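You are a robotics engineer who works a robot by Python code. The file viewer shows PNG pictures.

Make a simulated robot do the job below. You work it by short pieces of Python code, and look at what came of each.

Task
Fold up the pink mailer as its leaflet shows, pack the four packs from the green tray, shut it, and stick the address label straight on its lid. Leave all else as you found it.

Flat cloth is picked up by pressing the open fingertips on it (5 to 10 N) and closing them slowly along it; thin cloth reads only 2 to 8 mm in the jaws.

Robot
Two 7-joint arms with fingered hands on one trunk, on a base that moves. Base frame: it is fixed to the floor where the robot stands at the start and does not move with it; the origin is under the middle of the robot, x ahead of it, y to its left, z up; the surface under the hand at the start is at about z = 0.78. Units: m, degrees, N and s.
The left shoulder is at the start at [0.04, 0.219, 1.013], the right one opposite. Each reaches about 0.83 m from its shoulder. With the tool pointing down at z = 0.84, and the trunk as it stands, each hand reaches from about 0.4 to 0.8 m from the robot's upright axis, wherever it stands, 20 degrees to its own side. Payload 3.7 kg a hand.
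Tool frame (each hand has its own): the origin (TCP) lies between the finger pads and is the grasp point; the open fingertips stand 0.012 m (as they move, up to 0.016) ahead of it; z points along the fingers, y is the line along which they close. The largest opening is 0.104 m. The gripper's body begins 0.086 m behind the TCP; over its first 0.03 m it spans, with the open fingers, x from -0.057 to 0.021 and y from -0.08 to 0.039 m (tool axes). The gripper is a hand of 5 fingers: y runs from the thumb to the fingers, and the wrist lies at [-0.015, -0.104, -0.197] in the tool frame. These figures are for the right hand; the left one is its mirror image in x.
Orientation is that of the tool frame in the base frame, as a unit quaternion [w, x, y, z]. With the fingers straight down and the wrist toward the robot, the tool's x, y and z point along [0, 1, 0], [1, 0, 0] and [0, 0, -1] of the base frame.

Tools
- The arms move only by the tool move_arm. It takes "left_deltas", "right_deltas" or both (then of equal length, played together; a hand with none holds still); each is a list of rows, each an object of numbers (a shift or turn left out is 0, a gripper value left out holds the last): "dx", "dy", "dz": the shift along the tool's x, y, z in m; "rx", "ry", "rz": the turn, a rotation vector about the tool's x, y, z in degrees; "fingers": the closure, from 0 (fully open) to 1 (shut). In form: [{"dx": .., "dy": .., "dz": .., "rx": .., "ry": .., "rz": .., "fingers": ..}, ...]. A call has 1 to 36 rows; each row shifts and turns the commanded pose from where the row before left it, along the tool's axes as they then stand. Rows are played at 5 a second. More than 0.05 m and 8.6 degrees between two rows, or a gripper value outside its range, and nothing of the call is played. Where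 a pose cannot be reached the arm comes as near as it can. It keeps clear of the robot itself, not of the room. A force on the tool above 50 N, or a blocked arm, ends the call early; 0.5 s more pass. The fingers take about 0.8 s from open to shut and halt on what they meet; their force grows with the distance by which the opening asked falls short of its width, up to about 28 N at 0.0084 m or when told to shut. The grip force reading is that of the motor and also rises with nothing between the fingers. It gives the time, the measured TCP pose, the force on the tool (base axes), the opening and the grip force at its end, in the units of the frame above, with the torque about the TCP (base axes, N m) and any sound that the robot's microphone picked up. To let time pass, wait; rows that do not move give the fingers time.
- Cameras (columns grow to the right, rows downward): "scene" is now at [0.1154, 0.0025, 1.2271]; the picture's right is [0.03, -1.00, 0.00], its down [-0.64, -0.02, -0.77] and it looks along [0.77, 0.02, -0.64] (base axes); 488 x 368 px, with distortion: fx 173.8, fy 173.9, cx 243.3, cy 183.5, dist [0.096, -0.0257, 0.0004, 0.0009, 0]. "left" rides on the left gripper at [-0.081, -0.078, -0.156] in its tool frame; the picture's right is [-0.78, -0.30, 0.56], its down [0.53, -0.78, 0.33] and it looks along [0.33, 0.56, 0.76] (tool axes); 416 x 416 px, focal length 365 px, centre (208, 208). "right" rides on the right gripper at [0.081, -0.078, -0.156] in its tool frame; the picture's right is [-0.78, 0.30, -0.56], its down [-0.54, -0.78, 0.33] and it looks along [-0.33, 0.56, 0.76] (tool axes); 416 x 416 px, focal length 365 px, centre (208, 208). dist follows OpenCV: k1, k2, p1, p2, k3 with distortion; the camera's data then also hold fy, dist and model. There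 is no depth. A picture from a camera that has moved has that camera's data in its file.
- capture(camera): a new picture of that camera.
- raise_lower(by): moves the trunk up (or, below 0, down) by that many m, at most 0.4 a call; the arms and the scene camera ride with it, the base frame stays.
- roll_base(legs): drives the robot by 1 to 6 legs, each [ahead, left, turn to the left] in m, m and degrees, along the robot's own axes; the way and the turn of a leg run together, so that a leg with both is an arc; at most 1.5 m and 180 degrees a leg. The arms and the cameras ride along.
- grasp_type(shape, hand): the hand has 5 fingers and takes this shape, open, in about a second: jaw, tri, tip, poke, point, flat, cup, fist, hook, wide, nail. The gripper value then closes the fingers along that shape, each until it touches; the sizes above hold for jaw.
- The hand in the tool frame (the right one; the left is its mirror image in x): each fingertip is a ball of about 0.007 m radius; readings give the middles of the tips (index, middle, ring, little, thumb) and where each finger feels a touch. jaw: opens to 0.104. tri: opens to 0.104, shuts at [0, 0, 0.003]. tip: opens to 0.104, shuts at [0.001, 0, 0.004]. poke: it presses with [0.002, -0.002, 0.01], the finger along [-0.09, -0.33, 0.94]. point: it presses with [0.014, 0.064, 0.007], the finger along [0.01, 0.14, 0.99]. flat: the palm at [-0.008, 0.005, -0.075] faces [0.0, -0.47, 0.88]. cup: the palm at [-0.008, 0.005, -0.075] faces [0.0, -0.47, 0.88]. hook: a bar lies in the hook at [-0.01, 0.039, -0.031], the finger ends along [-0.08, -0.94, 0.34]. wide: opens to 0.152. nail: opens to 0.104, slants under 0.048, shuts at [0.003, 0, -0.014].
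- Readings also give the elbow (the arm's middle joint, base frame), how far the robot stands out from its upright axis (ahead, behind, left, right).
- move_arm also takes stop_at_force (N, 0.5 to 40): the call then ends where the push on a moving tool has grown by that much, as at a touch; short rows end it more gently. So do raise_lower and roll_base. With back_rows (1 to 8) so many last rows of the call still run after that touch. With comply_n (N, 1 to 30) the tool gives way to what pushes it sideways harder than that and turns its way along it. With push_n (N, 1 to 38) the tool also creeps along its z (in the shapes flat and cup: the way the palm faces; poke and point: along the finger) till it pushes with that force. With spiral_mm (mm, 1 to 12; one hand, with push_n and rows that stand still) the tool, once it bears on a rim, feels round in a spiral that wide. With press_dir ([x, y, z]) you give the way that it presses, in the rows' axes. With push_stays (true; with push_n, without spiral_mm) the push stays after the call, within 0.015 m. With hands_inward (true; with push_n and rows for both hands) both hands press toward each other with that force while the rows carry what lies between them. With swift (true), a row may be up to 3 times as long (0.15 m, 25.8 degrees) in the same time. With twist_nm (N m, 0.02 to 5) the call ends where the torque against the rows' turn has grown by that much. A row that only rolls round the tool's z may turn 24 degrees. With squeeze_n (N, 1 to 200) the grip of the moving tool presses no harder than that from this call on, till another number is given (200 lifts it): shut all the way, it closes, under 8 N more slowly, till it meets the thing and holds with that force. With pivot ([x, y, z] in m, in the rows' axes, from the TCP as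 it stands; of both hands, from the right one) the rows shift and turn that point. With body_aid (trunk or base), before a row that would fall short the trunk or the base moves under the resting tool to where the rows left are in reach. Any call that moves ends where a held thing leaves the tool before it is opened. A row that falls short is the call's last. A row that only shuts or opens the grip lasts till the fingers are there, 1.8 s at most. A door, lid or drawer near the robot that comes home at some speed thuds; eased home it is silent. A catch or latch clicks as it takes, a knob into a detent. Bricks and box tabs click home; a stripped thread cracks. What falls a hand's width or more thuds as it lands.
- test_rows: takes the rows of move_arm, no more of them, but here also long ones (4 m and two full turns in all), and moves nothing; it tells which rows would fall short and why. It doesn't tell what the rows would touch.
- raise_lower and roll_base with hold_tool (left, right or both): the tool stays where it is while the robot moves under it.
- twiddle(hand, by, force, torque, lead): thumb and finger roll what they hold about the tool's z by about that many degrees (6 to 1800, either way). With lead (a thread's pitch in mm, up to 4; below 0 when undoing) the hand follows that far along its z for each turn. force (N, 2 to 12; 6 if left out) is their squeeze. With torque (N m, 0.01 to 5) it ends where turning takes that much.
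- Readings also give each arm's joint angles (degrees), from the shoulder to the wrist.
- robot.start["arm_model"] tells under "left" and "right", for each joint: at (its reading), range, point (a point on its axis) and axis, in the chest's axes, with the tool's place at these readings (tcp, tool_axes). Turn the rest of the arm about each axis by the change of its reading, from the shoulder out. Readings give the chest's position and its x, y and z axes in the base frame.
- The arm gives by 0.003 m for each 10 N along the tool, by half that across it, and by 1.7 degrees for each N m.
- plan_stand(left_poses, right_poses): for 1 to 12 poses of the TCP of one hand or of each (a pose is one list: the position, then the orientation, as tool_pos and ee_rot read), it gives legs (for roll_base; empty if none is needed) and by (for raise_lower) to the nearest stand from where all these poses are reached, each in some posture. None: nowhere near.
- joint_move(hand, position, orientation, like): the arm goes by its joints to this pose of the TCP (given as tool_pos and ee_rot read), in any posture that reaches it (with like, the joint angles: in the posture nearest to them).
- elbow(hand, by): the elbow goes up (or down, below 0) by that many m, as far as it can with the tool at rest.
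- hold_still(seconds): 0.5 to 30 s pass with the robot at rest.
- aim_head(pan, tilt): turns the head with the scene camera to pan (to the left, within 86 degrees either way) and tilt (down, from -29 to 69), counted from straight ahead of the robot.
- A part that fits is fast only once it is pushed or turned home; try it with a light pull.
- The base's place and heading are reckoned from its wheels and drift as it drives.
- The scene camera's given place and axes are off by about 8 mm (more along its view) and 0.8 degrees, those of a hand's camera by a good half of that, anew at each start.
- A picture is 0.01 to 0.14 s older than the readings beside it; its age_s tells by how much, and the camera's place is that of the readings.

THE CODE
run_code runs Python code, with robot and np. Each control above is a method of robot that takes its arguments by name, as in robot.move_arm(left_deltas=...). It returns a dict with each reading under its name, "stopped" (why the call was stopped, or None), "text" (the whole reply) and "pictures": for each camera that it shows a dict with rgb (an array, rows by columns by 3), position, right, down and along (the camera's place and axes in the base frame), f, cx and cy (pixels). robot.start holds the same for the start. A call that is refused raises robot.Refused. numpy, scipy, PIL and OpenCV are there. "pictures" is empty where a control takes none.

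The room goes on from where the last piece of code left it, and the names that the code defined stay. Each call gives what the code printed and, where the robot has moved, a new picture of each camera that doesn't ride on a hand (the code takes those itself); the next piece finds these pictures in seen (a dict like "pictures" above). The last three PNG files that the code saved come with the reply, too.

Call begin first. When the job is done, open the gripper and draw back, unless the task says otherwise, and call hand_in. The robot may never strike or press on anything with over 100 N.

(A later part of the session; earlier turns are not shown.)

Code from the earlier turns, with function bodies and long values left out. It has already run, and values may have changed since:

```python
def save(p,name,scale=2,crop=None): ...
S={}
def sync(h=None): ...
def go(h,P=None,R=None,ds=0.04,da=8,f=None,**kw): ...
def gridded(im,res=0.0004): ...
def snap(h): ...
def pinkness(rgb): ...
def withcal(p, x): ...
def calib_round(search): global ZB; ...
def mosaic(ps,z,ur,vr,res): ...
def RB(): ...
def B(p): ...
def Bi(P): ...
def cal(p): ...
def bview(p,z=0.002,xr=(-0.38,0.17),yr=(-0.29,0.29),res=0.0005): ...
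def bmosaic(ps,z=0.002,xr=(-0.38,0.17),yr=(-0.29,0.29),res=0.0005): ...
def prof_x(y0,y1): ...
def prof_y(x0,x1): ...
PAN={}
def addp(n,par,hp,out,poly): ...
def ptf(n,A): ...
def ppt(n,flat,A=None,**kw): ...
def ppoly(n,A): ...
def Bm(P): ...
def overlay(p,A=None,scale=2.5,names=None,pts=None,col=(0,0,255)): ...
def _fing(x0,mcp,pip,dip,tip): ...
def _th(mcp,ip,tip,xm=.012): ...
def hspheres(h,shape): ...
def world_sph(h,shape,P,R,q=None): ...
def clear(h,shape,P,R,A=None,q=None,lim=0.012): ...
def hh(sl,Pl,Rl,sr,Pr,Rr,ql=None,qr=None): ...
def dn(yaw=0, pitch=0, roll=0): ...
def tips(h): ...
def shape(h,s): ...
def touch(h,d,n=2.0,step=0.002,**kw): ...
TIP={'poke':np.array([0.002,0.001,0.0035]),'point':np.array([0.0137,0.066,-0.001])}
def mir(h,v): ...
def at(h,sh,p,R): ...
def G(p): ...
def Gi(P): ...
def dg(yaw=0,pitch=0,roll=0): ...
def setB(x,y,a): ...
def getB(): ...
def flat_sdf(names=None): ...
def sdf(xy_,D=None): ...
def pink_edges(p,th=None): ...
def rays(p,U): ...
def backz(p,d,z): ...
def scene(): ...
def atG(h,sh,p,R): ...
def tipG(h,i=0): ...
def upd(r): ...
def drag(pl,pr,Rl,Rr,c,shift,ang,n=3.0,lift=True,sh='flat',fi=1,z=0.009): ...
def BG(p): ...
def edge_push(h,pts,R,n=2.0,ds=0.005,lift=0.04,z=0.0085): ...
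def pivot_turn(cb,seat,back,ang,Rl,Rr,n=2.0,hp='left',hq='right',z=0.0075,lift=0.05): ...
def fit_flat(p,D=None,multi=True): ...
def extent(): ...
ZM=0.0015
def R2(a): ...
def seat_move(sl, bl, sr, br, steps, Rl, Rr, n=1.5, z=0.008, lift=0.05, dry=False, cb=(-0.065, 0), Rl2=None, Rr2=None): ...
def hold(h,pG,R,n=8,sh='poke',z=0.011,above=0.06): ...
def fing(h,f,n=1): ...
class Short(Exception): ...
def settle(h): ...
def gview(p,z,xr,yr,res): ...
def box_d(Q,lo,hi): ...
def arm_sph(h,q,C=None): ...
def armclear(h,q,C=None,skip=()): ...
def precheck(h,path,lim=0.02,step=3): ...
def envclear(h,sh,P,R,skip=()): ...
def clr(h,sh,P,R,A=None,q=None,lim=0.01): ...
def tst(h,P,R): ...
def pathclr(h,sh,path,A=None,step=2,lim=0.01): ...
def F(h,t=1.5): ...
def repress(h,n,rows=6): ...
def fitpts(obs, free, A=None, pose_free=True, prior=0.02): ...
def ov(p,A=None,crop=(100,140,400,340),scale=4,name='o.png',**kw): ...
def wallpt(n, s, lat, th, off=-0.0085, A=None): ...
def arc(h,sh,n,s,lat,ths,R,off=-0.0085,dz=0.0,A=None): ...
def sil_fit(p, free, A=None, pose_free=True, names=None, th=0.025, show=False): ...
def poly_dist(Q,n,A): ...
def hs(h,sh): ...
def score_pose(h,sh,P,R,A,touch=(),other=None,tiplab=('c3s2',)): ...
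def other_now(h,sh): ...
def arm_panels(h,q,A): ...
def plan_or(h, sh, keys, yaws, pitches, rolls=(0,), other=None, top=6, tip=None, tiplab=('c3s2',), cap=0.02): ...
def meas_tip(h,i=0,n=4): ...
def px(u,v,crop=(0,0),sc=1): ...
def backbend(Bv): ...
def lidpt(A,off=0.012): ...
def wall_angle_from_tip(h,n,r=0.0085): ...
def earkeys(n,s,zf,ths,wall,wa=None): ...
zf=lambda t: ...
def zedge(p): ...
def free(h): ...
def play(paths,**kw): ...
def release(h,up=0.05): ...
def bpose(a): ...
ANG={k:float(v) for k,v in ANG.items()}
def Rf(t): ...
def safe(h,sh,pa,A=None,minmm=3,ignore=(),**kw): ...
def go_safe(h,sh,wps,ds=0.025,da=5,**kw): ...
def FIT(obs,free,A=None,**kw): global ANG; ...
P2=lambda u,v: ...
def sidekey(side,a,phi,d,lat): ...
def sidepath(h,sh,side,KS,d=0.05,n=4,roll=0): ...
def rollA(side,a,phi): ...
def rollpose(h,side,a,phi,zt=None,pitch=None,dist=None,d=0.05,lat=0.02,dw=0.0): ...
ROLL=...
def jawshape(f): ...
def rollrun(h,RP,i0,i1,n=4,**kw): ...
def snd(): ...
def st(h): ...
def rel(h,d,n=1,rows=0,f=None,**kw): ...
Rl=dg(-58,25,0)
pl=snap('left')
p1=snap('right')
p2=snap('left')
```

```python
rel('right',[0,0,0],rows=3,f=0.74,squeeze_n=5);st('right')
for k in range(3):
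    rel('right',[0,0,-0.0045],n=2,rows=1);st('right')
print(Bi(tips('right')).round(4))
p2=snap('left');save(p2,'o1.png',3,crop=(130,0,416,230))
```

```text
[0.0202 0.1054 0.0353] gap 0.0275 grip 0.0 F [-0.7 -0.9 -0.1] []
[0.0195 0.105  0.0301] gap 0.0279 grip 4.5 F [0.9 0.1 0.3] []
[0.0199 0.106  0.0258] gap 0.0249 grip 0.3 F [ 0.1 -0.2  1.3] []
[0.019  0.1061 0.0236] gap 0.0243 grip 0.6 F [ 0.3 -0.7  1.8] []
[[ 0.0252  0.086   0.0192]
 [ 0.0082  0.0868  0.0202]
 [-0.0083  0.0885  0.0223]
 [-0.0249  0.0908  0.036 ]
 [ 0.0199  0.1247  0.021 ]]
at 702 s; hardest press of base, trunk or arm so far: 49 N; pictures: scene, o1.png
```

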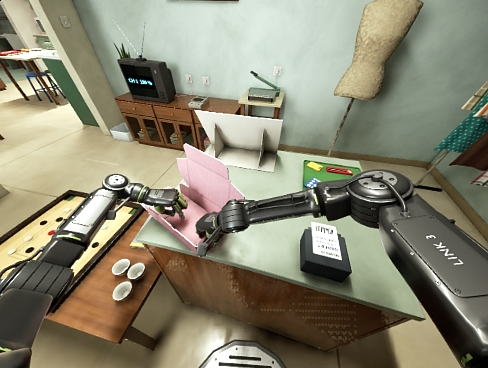

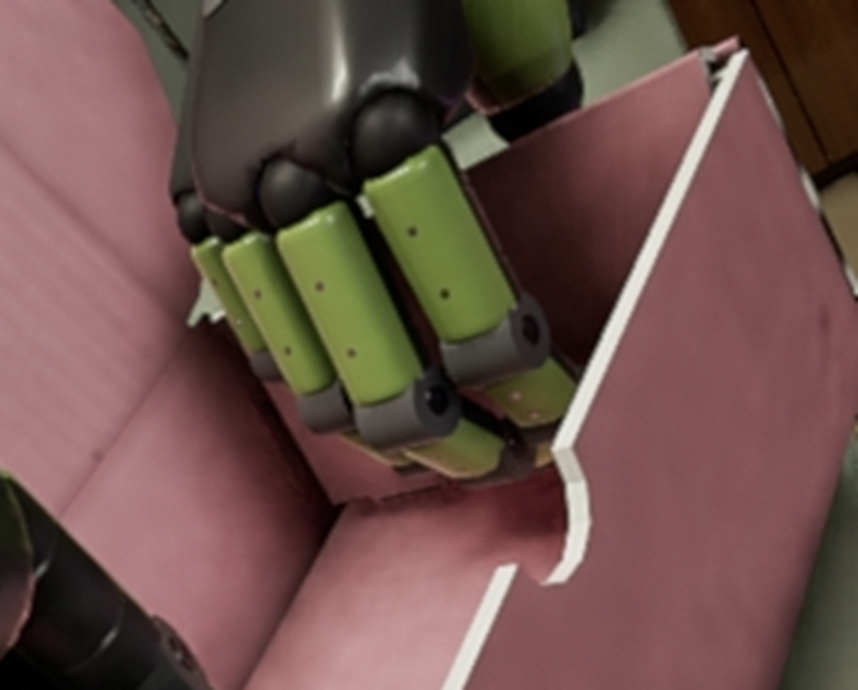

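```python
rel('right',[0,0.001,-0.004],n=2,rows=1);st('right')
for n in (14,20,26):
    rel('right',[0,0,0],rows=5,f=1.0,squeeze_n=n);st('right');print(Bi(tips('right'))[[0,1,4]].round(4).tolist())
    if snd(): break
p2=snap('left');save(p2,'o1.png',3,crop=(130,0,416,230))
```

```text
[0.02   0.1058 0.0189] gap 0.0242 grip 0.3 F [ 0.2 -0.9  1.4] []
[0.0197 0.106  0.0184] gap 0.0127 grip 14.1 F [-0.5  0.3  0.8] []
[[0.0256, 0.0926, 0.015], [0.0089, 0.0954, 0.0155], [0.0196, 0.1128, 0.0166]]
[0.0197 0.106  0.0184] gap 0.009 grip 20.0 F [ 0.5 -1.3  0. ] []
[[0.0257, 0.0939, 0.0148], [0.0076, 0.0958, 0.0149], [0.0197, 0.1129, 0.0165]]
[0.0198 0.1059 0.0185] gap 0.0077 grip 26.1 F [1.  0.2 0.4] []
[[0.0237, 0.0954, 0.0155], [0.0095, 0.0956, 0.0158], [0.0198, 0.1128, 0.0166]]
at 707 s; hardest press of base, trunk or arm so far: 49 N; pictures: scene, o1.png
```

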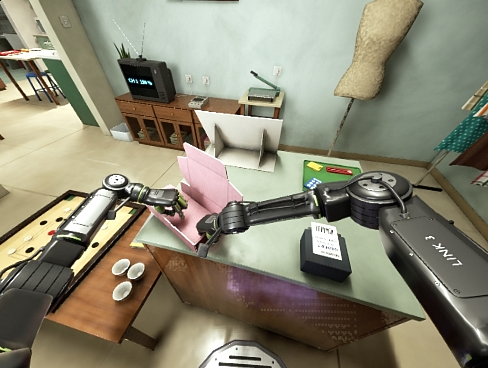

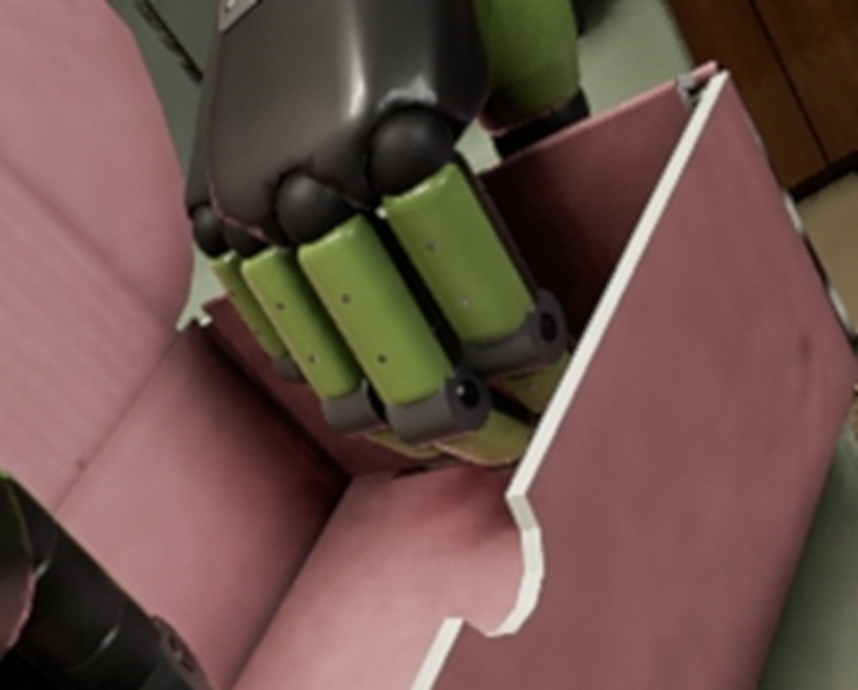

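```python
print(list(k for k in S if not k.startswith(('left','right'))))
rel('right',[0,0,0],rows=4,f=0.62,squeeze_n=14);st('right');print(S.get('right_touch'))
rel('right',[0,0,0.075],n=5);sync('right')
p2=snap('left');save(p2,'o1.png',4,crop=(130,0,416,230));p1=snap('right');save(p1,'o2.png',2)
```

```text
['stopped', 't', 'trunk travel left (down, up)', 'robot x, y, heading', 'stands out', 'chest position', 'chest axes', 'head pan, tilt', 'text', 'stopped in row 9 (right hand)', 'the right forearm leant on something, up to 53 N', 'hardest press of base, trunk or arm so far', 'stops so far', 'stopped in row 7 (right hand)', 'the right forearm leant on something, up to 6 N']
[0.0196 0.1058 0.0187] gap 0.0392 grip 0.1 F [-0.2 -0.3  0.4] []
[[0.0055, 0.0217, 0.0062], None, None, None, None]
at 712 s; hardest press of base, trunk or arm so far: 49 N; pictures: scene, o1.png, o2.png
```

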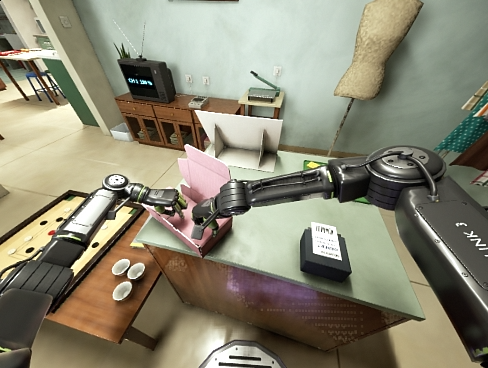

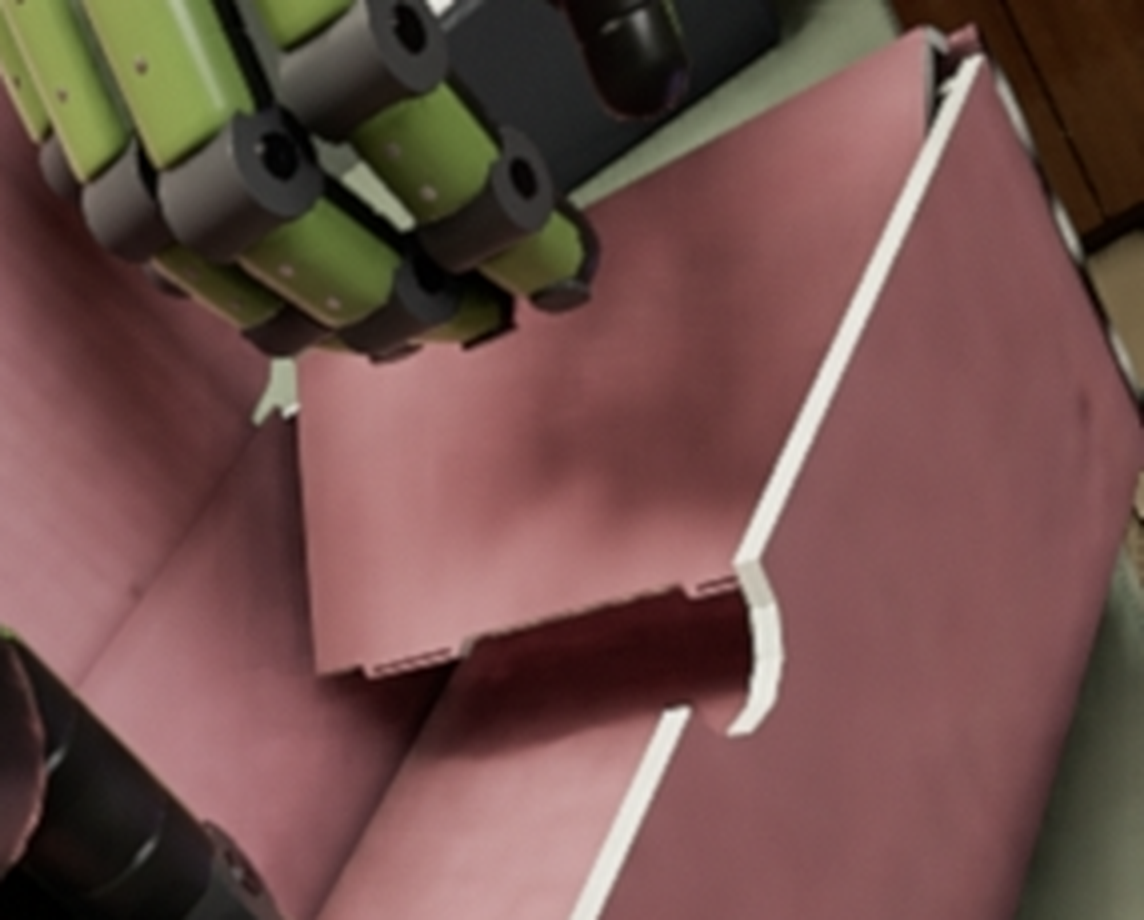

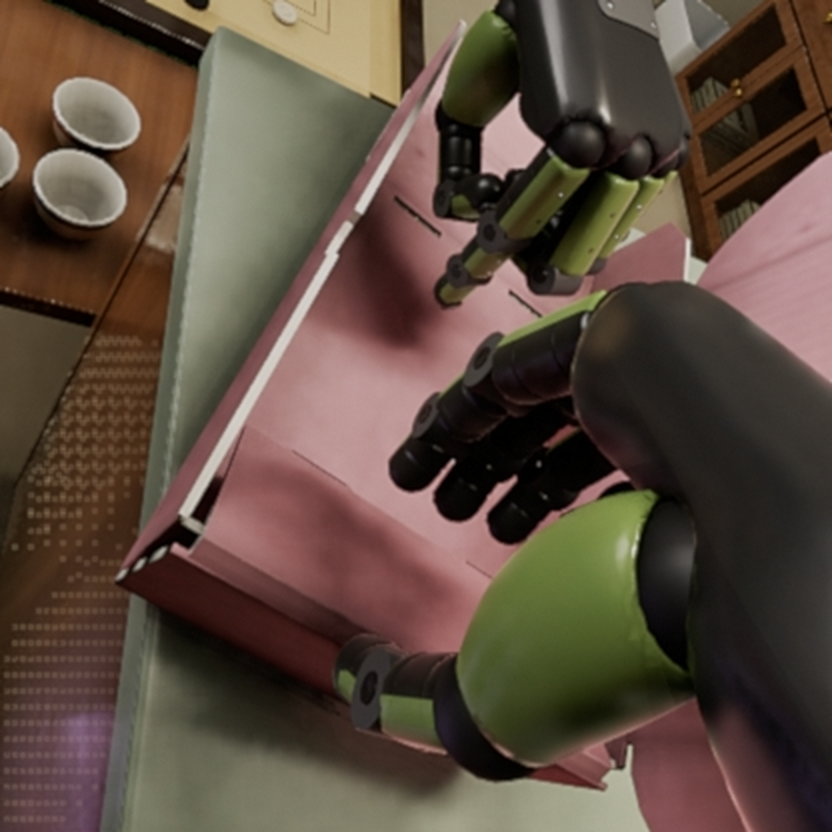

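```python
NOTE=[]
_upd0=upd
def upd(r):
    _upd0(r)
    for l in (r.get('text') or '').split('\n'):
        if not l.startswith(('t:','left_','right_','trunk travel','robot x','stands out','chest','head pan','left joints allow','right joints allow','hardest press','stops so far')) and l.strip() and 'as much as was asked' not in l:
            print('   NOTE t=%s:'%r.get('t'),l[:200]);NOTE.append((r.get('t'),l))
    return r
r_=cal(p1);l_=cal(p2);P4=lambda u,v:px(u,v,(130,0),4)
FIT([(r_,'floor',(.075,.115),P2(118,580)),(r_,'F',(.1455,.112),P2(183,515)),(r_,'iL',(.068,.263),P2(244,428)),(r_,'F',(.1455,.011),P2(331,255)),(r_,'F',(.1455,-.011),P2(359,212)),(r_,'floor',(.039,-.109),P2(418,215)),(r_,'floor',(-.039,-.109),P2(526,303)),(r_,'sL',(-.075,.1865),P2(603,786)),(r_,'eBR',(-.128,-.182),P2(672,224)),
(l_,'F',(.1455,.011),P4(748,562)),(l_,'F',(.1455,-.011),P4(677,709)),(l_,'iL',(-.068,.263),P4(318,676)),(l_,'F',(.1455,.112),P4(973,58))],['F','B','sL','iL'],dict(ANG,sL=88,rL=70,iL=65))
ov(p1,crop=None,scale=2,name='o1.png')
oth=world_sph('right',jawshape(0.9),*rollpose('right','L',90,178,d=0.056)[0],S['right_joint angles'])[:2]
def toppt(Bv,lid,lat=-0.04,depth=0.018,off=-0.0095): return ppt('tuck',[-0.355+depth,lat,ZM+off],dict(ANG,B=Bv,lid=lid))
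ks=[(toppt(b_,l),dict(ANG,B=b_,lid=l),('tuck',)) for b_,l in [(81,0),(86,5),(90,12)]]
for sh in('point','poke'): print(sh);plan_or('left',sh,ks,range(-90,-9,10),range(-10,31,10),(-20,0,20),oth,top=4)
```

```text
pose [-0.2081, 0.147, 157.4485] {'F': np.float64(86.6), 'B': np.float64(80.1), 'sL': np.float64(84.8), 'iL': np.float64(63.2)} res [1.2 1.7 0.3 1.4 3.2 3.3 3.2 0.7 0.1 1.8 2.2 5.2 3.3]
point
(-20, -10, 0) clear 8 tuck c3s1 0 arm (0.268, 'table') 0.186 tuck [66.0, 41.0, -29.0, 94.0, 67.0, -107.0, 2.0]
(-30, -10, 0) clear 8 tuck c3s1 0 arm (0.278, 'leaf') 0.184 tuck [69.0, 42.0, -32.0, 88.0, 73.0, -105.0, -9.0]
(-10, -10, 0) clear 8 tuck c3s1 0 arm (0.256, 'table') 0.185 tuck [64.0, 38.0, -26.0, 98.0, 61.0, -111.0, 13.0]
(-40, -10, 0) clear 8 tuck c3s1 0 arm (0.27, 'leaf') 0.181 tuck [72.0, 42.0, -35.0, 82.0, 78.0, -104.0, -21.0]
poke
(-40, 30, 0) clear 5 tuck c3s1 0 arm (0.22, 'table') 0.147 tuck [44.0, 44.0, -14.0, 95.0, 89.0, -68.0, -29.0]
(-30, 30, 0) clear 5 tuck c4s1 2 arm (0.2, 'table') 0.153 tuck [39.0, 38.0, -6.0, 104.0, 72.0, -71.0, -17.0]
(-50, 30, 0) clear 5 tuck c3s1 0 arm (0.231, 'table') 0.141 tuck [50.0, 44.0, -19.0, 86.0, 100.0, -73.0, -42.0]
(-40, 20, 20) clear 4 tuck c4s1 2 arm (0.21, 'table') 0.155 tuck [45.0, 40.0, -14.0, 106.0, 68.0, -76.0, -30.0]
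at 712 s; hardest press of base, trunk or arm so far: 49 N; pictures: o1.png
```

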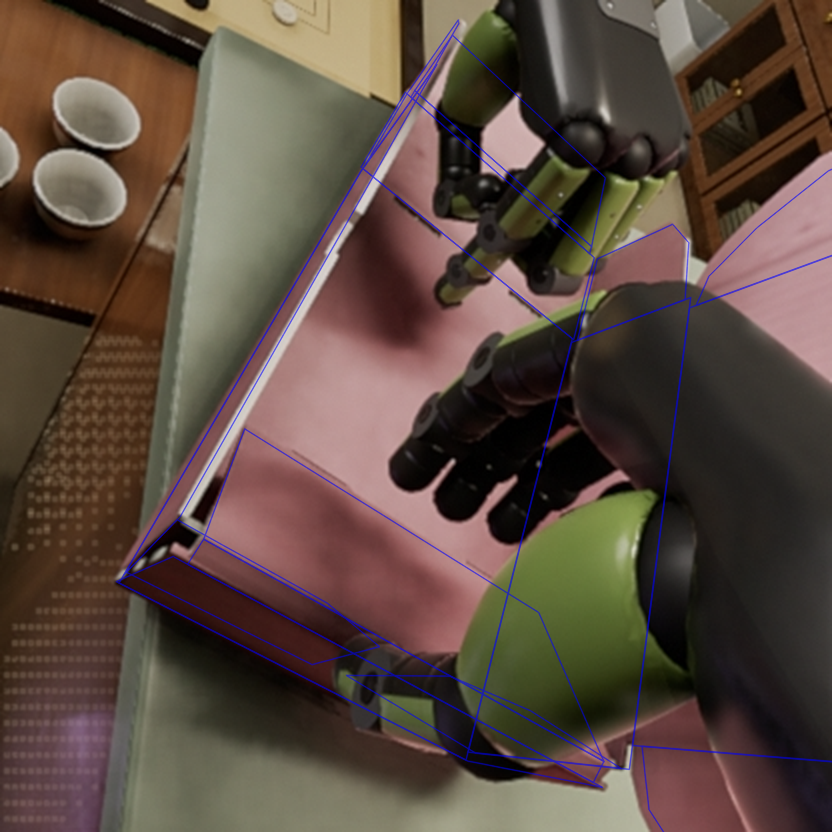

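```python
import inspect
print(getB(), ANG)
```

```text
[-2.08057720e-01  1.46989417e-01  1.57448548e+02] {'floor': 0.0, 'F': 86.58986600266326, 'eFL': 90.0, 'eFR': 0.0, 'B': 80.11999816623351, 'eBL': 90.0, 'eBR': 0.0, 'lid': 0.0, 'tuck': 0.0, 'wL': 0.0, 'sL': 84.84436788986254, 'rL': 70.0, 'iL': 63.23500147504047, 'wR': 0.0, 'sR': 0.0, 'rR': 0.0, 'iR': 0.0}
at 712 s; hardest press of base, trunk or arm so far: 49 N; pictures: none, as the robot has not moved
```

```python
print(ROLL); print(TIP)
p=scene(); pr=snap('right'); pl=snap('left')
save(p,'a.png',4,(100,120,400,340)); save(pr,'b.png',2); save(pl,'c.png',2)
```

```text
[{'a': 58, 'phi': 50, 'pitch': 38, 'dist': 0.09}, {'a': 67, 'phi': 55, 'pitch': 38, 'dist': 0.09}, {'a': 78, 'phi': 56, 'pitch': 38, 'dist': 0.088}, {'a': 89, 'phi': 60, 'pitch': 37, 'dist': 0.082}, {'a': 90, 'phi': 75, 'zt': 0.055}, {'a': 90, 'phi': 90, 'zt': 0.055}, {'a': 90, 'phi': 105, 'zt': 0.053}, {'a': 90, 'phi': 120, 'zt': 0.05}, {'a': 90, 'phi': 135}, {'a': 90, 'phi': 150}, {'a': 90, 'phi': 165}, {'a': 90, 'phi': 178}]
{'poke': array([0.002 , 0.001 , 0.0035]), 'point': array([0.0139, 0.062 , 0.0008]), 'flat': array([-0.0105,  0.101 , -0.015 ]), 'nailT': array([ 0.001 , -0.0287, -0.0142]), 'hook': array([-0.01 ,  0.033, -0.014])}
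at 713 s; hardest press of base, trunk or arm so far: 49 N; pictures: scene, a.png, b.png, c.png
```

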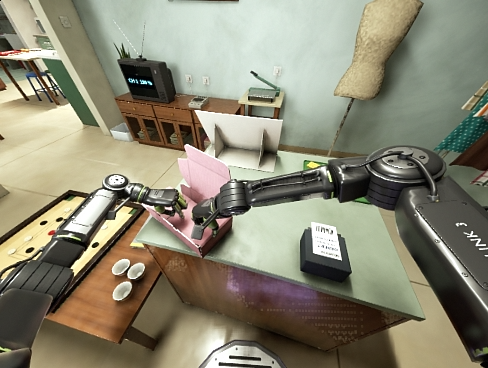

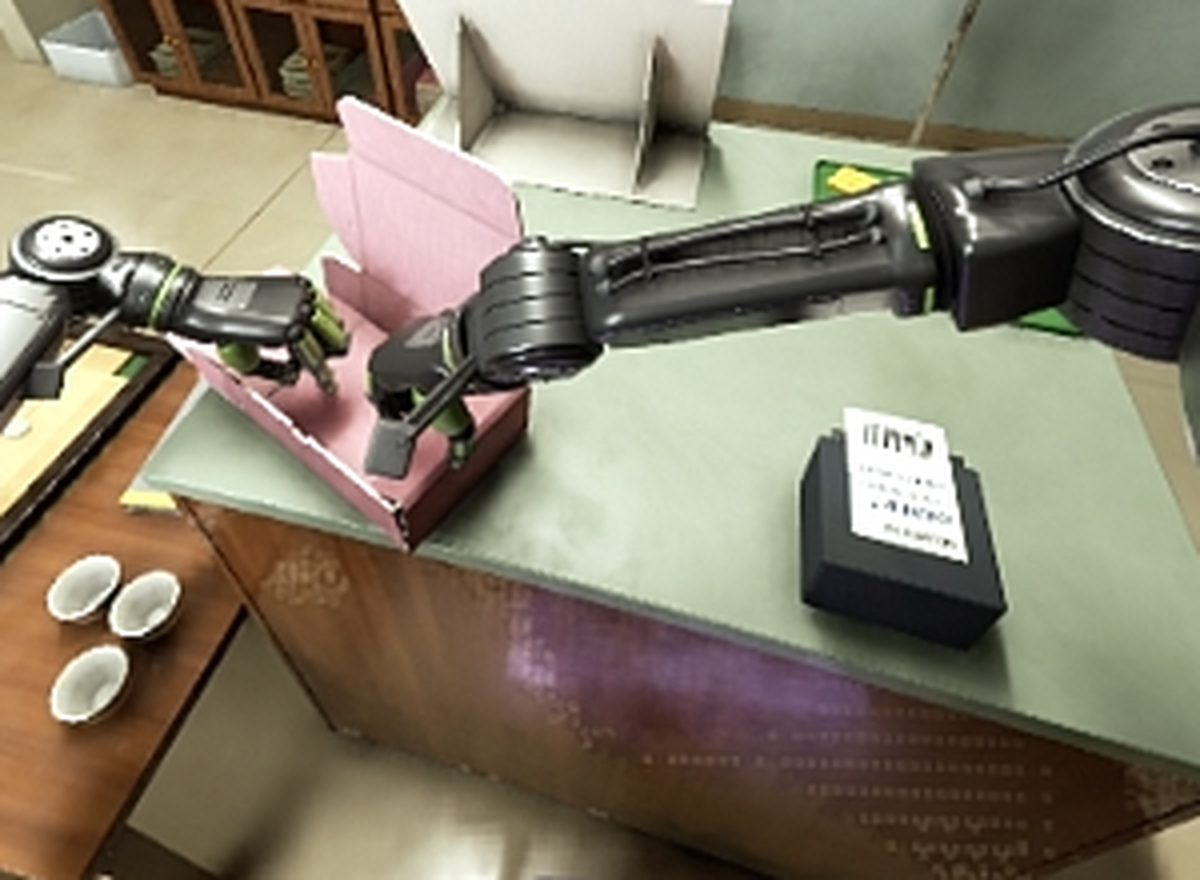

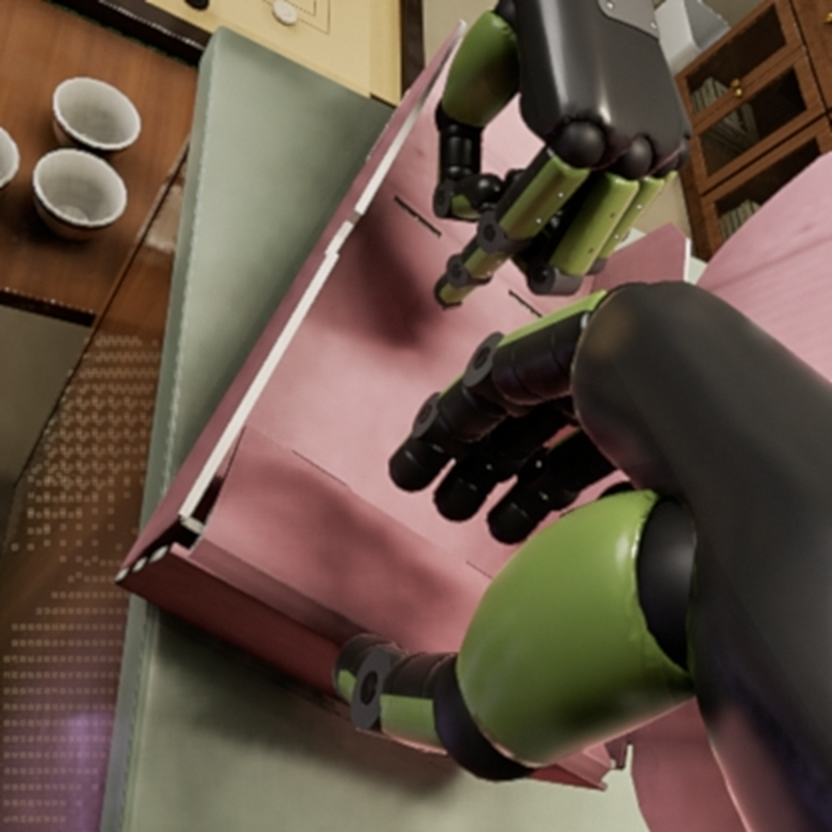

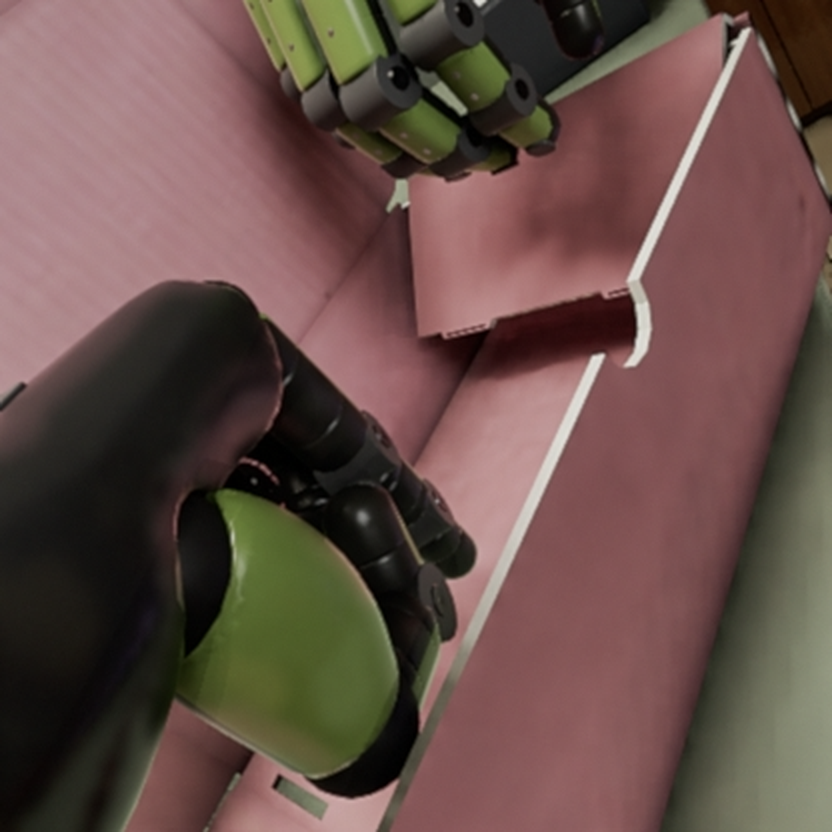

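```python
for k,v in PAN.items(): print(k,{a:(np.round(b,4).tolist() if not isinstance(b,(str,type(None))) else b) for a,b in v.items() if a in('par','hp','out','ax','poly')})
ov(p,crop=(120,130,280,280),scale=6,name='a.png')
ov(pr,crop=None,scale=2,name='b.png')
ov(pl,crop=None,scale=2,name='c.png')
```

```text
floor {'par': None, 'hp': [0.0, 0.0, 0.0015], 'ax': [0.0, -1.0, 0.0], 'out': [1.0, 0.0, 0.0], 'poly': [[0.074, 0.115, 0.0015], [0.074, -0.115, 0.0015], [-0.074, -0.115, 0.0015], [-0.074, 0.115, 0.0015]]}
F {'par': 'floor', 'hp': [0.074, 0.0, 0.0015], 'ax': [0.0, -1.0, 0.0], 'out': [1.0, 0.0, 0.0], 'poly': [[0.074, 0.112, 0.0015], [0.1455, 0.112, 0.0015], [0.1455, -0.112, 0.0015], [0.074, -0.112, 0.0015]]}
eFL {'par': 'F', 'hp': [0.0, 0.112, 0.0015], 'ax': [1.0, 0.0, 0.0], 'out': [0.0, 1.0, 0.0], 'poly': [[0.078, 0.112, 0.0015], [0.078, 0.182, 0.0015], [0.128, 0.182, 0.0015], [0.14, 0.158, 0.0015], [0.1425, 0.112, 0.0015]]}
eFR {'par': 'F', 'hp': [0.0, -0.112, 0.0015], 'ax': [-1.0, 0.0, 0.0], 'out': [0.0, -1.0, 0.0], 'poly': [[0.078, -0.112, 0.0015], [0.078, -0.182, 0.0015], [0.128, -0.182, 0.0015], [0.14, -0.158, 0.0015], [0.1425, -0.112, 0.0015]]}
B {'par': 'floor', 'hp': [-0.074, 0.0, 0.0015], 'ax': [0.0, 1.0, -0.0], 'out': [-1.0, 0.0, 0.0], 'poly': [[-0.074, 0.112, 0.0015], [-0.1455, 0.112, 0.0015], [-0.1455, -0.112, 0.0015], [-0.074, -0.112, 0.0015]]}
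eBL {'par': 'B', 'hp': [0.0, 0.112, 0.0015], 'ax': [1.0, 0.0, 0.0], 'out': [0.0, 1.0, 0.0], 'poly': [[-0.078, 0.112, 0.0015], [-0.078, 0.182, 0.0015], [-0.128, 0.182, 0.0015], [-0.14, 0.158, 0.0015], [-0.1425, 0.112, 0.0015]]}
eBR {'par': 'B', 'hp': [0.0, -0.112, 0.0015], 'ax': [-1.0, 0.0, 0.0], 'out': [0.0, -1.0, 0.0], 'poly': [[-0.078, -0.112, 0.0015], [-0.078, -0.182, 0.0015], [-0.128, -0.182, 0.0015], [-0.14, -0.158, 0.0015], [-0.1425, -0.112, 0.0015]]}
lid {'par': 'B', 'hp': [-0.1455, 0.0, 0.0015], 'ax': [0.0, 1.0, -0.0], 'out': [-1.0, 0.0, 0.0], 'poly': [[-0.1455, 0.1045, 0.0015], [-0.2895, 0.1045, 0.0015], [-0.2895, -0.1045, 0.0015], [-0.1455, -0.1045, 0.0015]]}
tuck {'par': 'lid', 'hp': [-0.2895, 0.0, 0.0015], 'ax': [0.0, 1.0, -0.0], 'out': [-1.0, 0.0, 0.0], 'poly': [[-0.2895, 0.101, 0.0015], [-0.338, 0.101, 0.0015], [-0.35, 0.095, 0.0015], [-0.355, 0.083, 0.0015], [-0.355, -0.083, 0.0015], [-0.35, -0.095, 0.0015], [-0.338, -0.101, 0.0015], [-0.2895, -0.101, 0.0015]]}
wL {'par': 'lid', 'hp': [0.0, 0.1045, 0.0015], 'ax': [1.0, 0.0, 0.0], 'out': [0.0, 1.0, 0.0], 'poly': [[-0.149, 0.1045, 0.0015], [-0.154, 0.123, 0.0015], [-0.177, 0.146, 0.0015], [-0.21, 0.167, 0.0015], [-0.262, 0.167, 0.0015], [-0.283, 0.1045, 0.0015]]}
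sL {'par': 'floor', 'hp': [0.0, 0.115, 0.0015], 'ax': [1.0, 0.0, 0.0], 'out': [0.0, 1.0, 0.0], 'poly': [[0.075, 0.115, 0.0015], [0.075, 0.1865, 0.0015], [-0.075, 0.1865, 0.0015], [-0.075, 0.115, 0.0015]]}
rL {'par': 'sL', 'hp': [0.0, 0.1865, 0.0015], 'ax': [1.0, 0.0, 0.0], 'out': [0.0, 1.0, 0.0], 'poly': [[0.071, 0.1865, 0.0015], [0.071, 0.1935, 0.0015], [-0.071, 0.1935, 0.0015], [-0.071, 0.1865, 0.0015]]}
iL {'par': 'rL', 'hp': [0.0, 0.1935, 0.0015], 'ax': [1.0, 0.0, 0.0], 'out': [0.0, 1.0, 0.0], 'poly': [[0.071, 0.1935, 0.0015], [0.068, 0.263, 0.0015], [-0.068, 0.263, 0.0015], [-0.071, 0.1935, 0.0015]]}
wR {'par': 'lid', 'hp': [0.0, -0.1045, 0.0015], 'ax': [-1.0, 0.0, 0.0], 'out': [0.0, -1.0, 0.0], 'poly': [[-0.149, -0.1045, 0.0015], [-0.154, -0.123, 0.0015], [-0.177, -0.146, 0.0015], [-0.21, -0.167, 0.0015], [-0.262, -0.167, 0.0015], [-0.283, -0.1045, 0.0015]]}
sR {'par': 'floor', 'hp': [0.0, -0.115, 0.0015], 'ax': [-1.0, 0.0, 0.0], 'out': [0.0, -1.0, 0.0], 'poly': [[0.075, -0.115, 0.0015], [0.075, -0.1865, 0.0015], [-0.075, -0.1865, 0.0015], [-0.075, -0.115, 0.0015]]}
rR {'par': 'sR', 'hp': [0.0, -0.1865, 0.0015], 'ax': [-1.0, 0.0, 0.0], 'out': [0.0, -1.0, 0.0], 'poly': [[0.071, -0.1865, 0.0015], [0.071, -0.1935, 0.0015], [-0.071, -0.1935, 0.0015], [-0.071, -0.1865, 0.0015]]}
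iR {'par': 'rR', 'hp': [0.0, -0.1935, 0.0015], 'ax': [-1.0, 0.0, 0.0], 'out': [0.0, -1.0, 0.0], 'poly': [[0.071, -0.1935, 0.0015], [0.068, -0.263, 0.0015], [-0.068, -0.263, 0.0015], [-0.071, -0.1935, 0.0015]]}
at 713 s; hardest press of base, trunk or arm so far: 49 N; pictures: a.png, b.png, c.png
```

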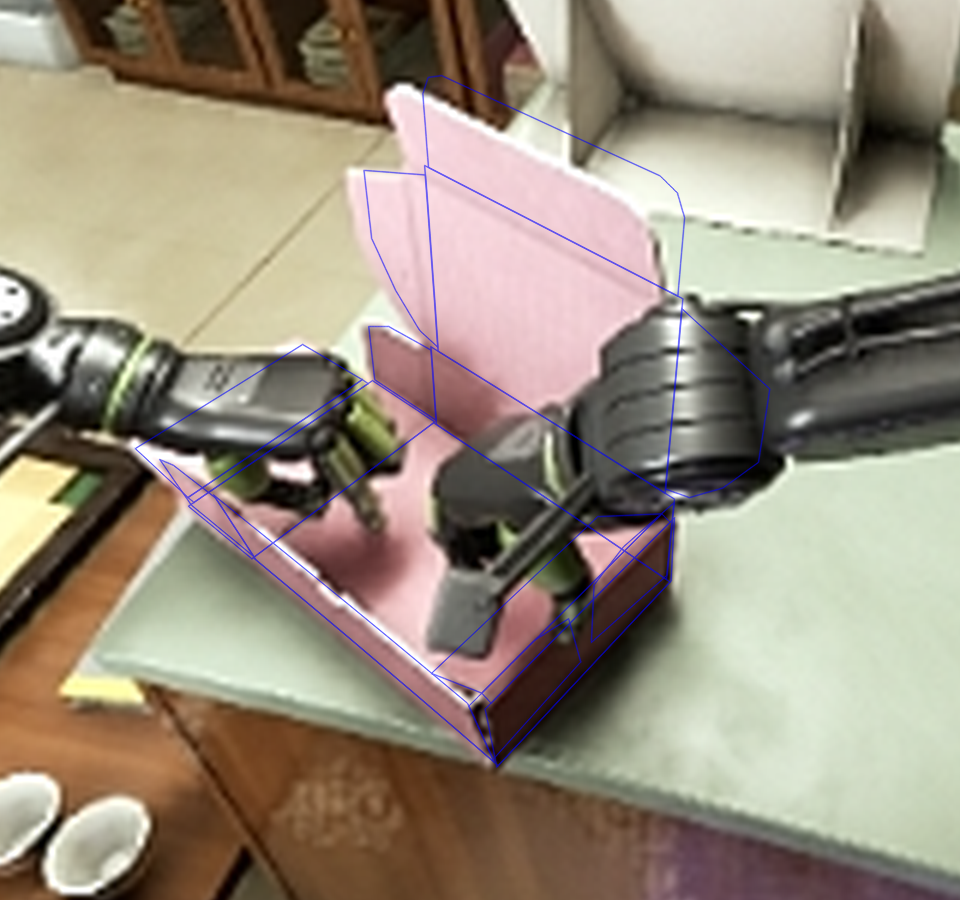

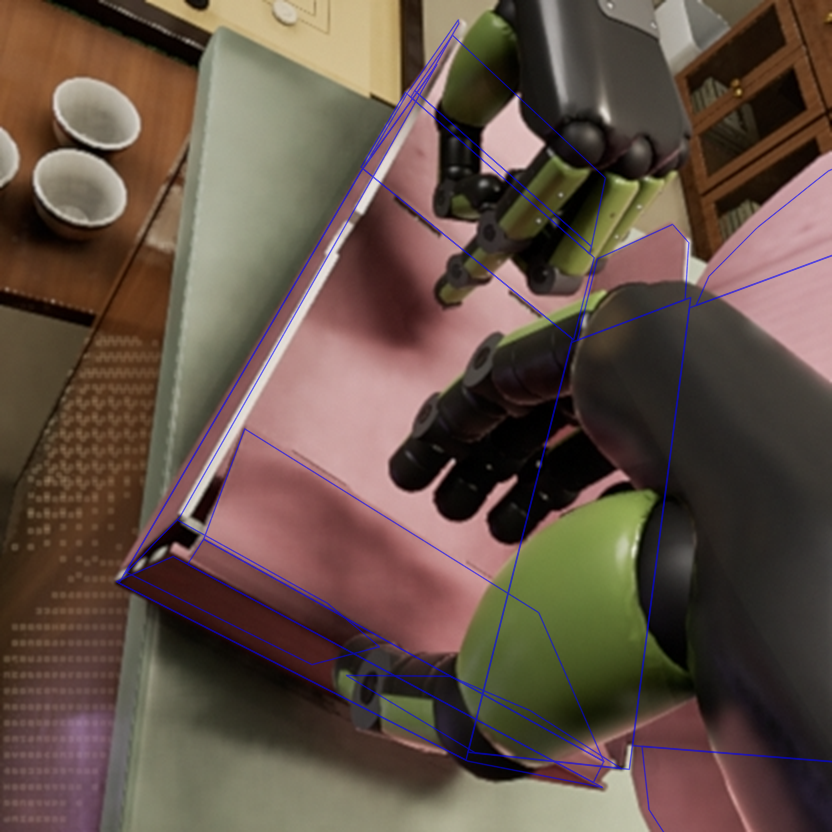

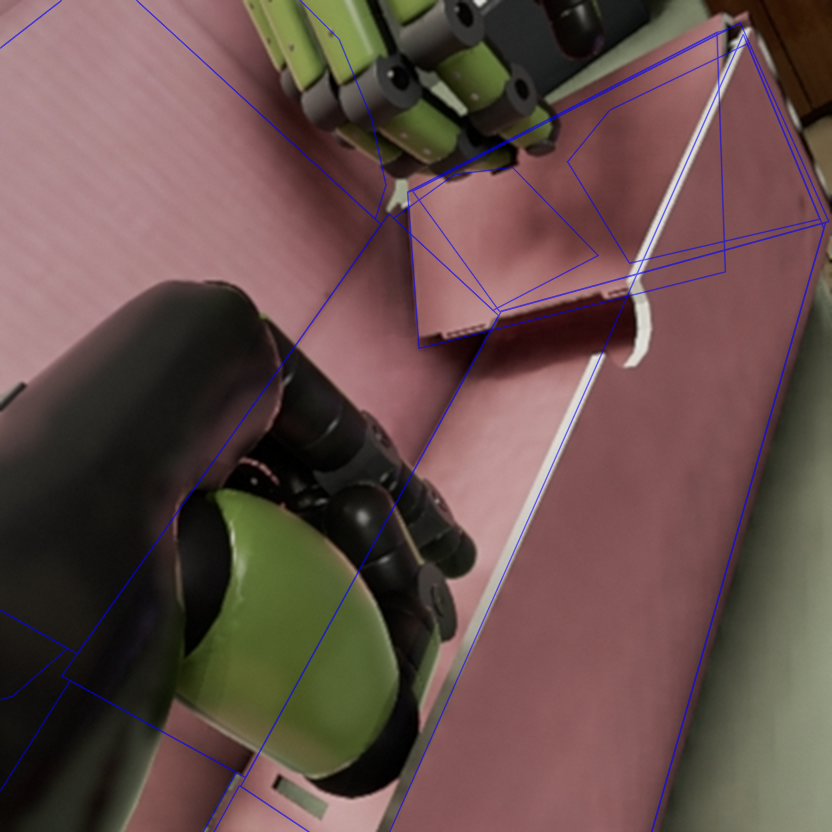

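```python
cp=cal(p)
def c2(u,v): return (120+u/6-0.5,130+v/6-0.5)
obs=[(cp,'wR',(-0.262,-0.167),c2(347,170)),(cp,'tuck',(-0.2895,-0.101),c2(405,166)),(cp,'tuck',(-0.35,-0.095),c2(390,88)),(cp,'eBR',(-0.14,-0.158),c2(388,328)),(cp,'tuck',(-0.338,0.101),c2(657,240))]
A=fitpts(obs,['B','lid','tuck','wR'],pose_free=False)
ov(p,A,crop=(120,130,280,280),scale=6,name='a.png')
print(S['left_joint angles'],S['right_joint angles'])
```

```text
pose [-0.2081, 0.147, 157.4485] {'B': np.float64(81.4), 'lid': np.float64(4.7), 'tuck': np.float64(3.1), 'wR': np.float64(-1.4)} res [2.2 3.6 1.  0.4 1.7]
[40.3, 39.1, -25.7, 59.0, 107.5, -89.1, -88.7] [93.2, 5.9, -107.9, 97.1, 62.2, -43.9, 50.1]
at 713 s; hardest press of base, trunk or arm so far: 49 N; pictures: a.png
```

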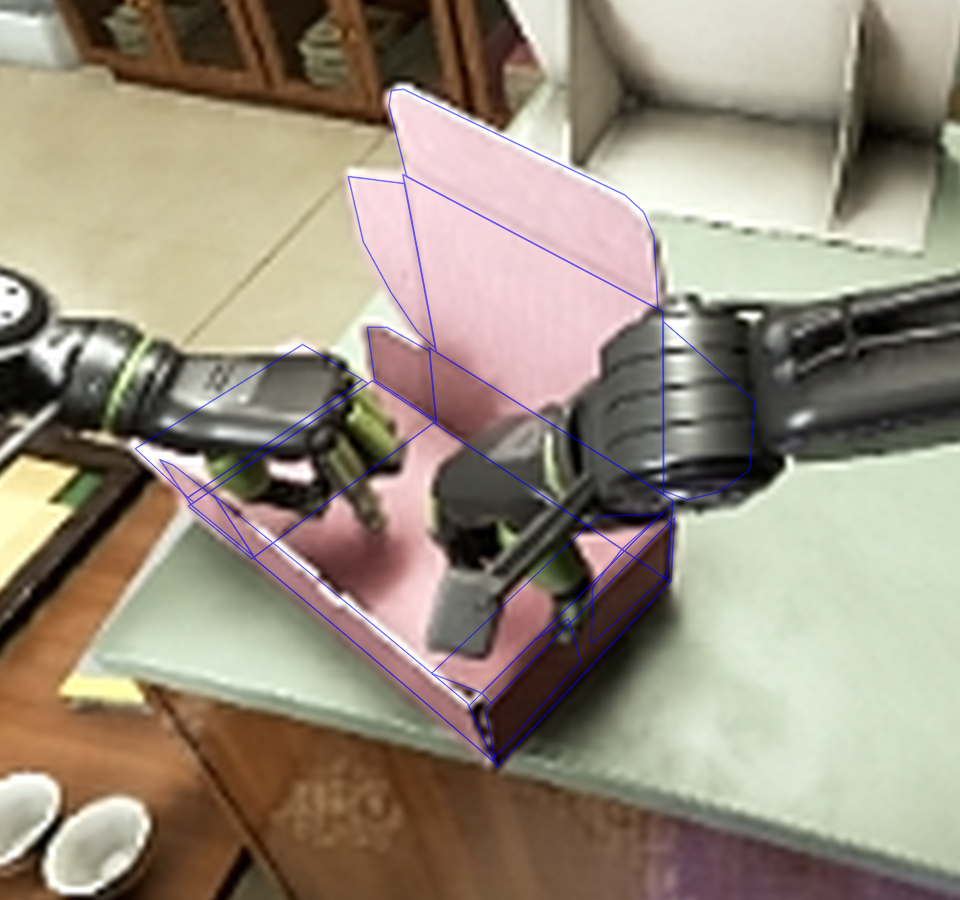

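```python
ANG={k:float(v) for k,v in A.items()}
save(pr,'a.png',10,(50,210,150,310))
save(pl,'b.png',8,(300,0,416,116))
save(pr,'c.png',10,(250,330,340,416))
```

```text
at 713 s; hardest press of base, trunk or arm so far: 49 N; pictures: a.png, b.png, c.png
```

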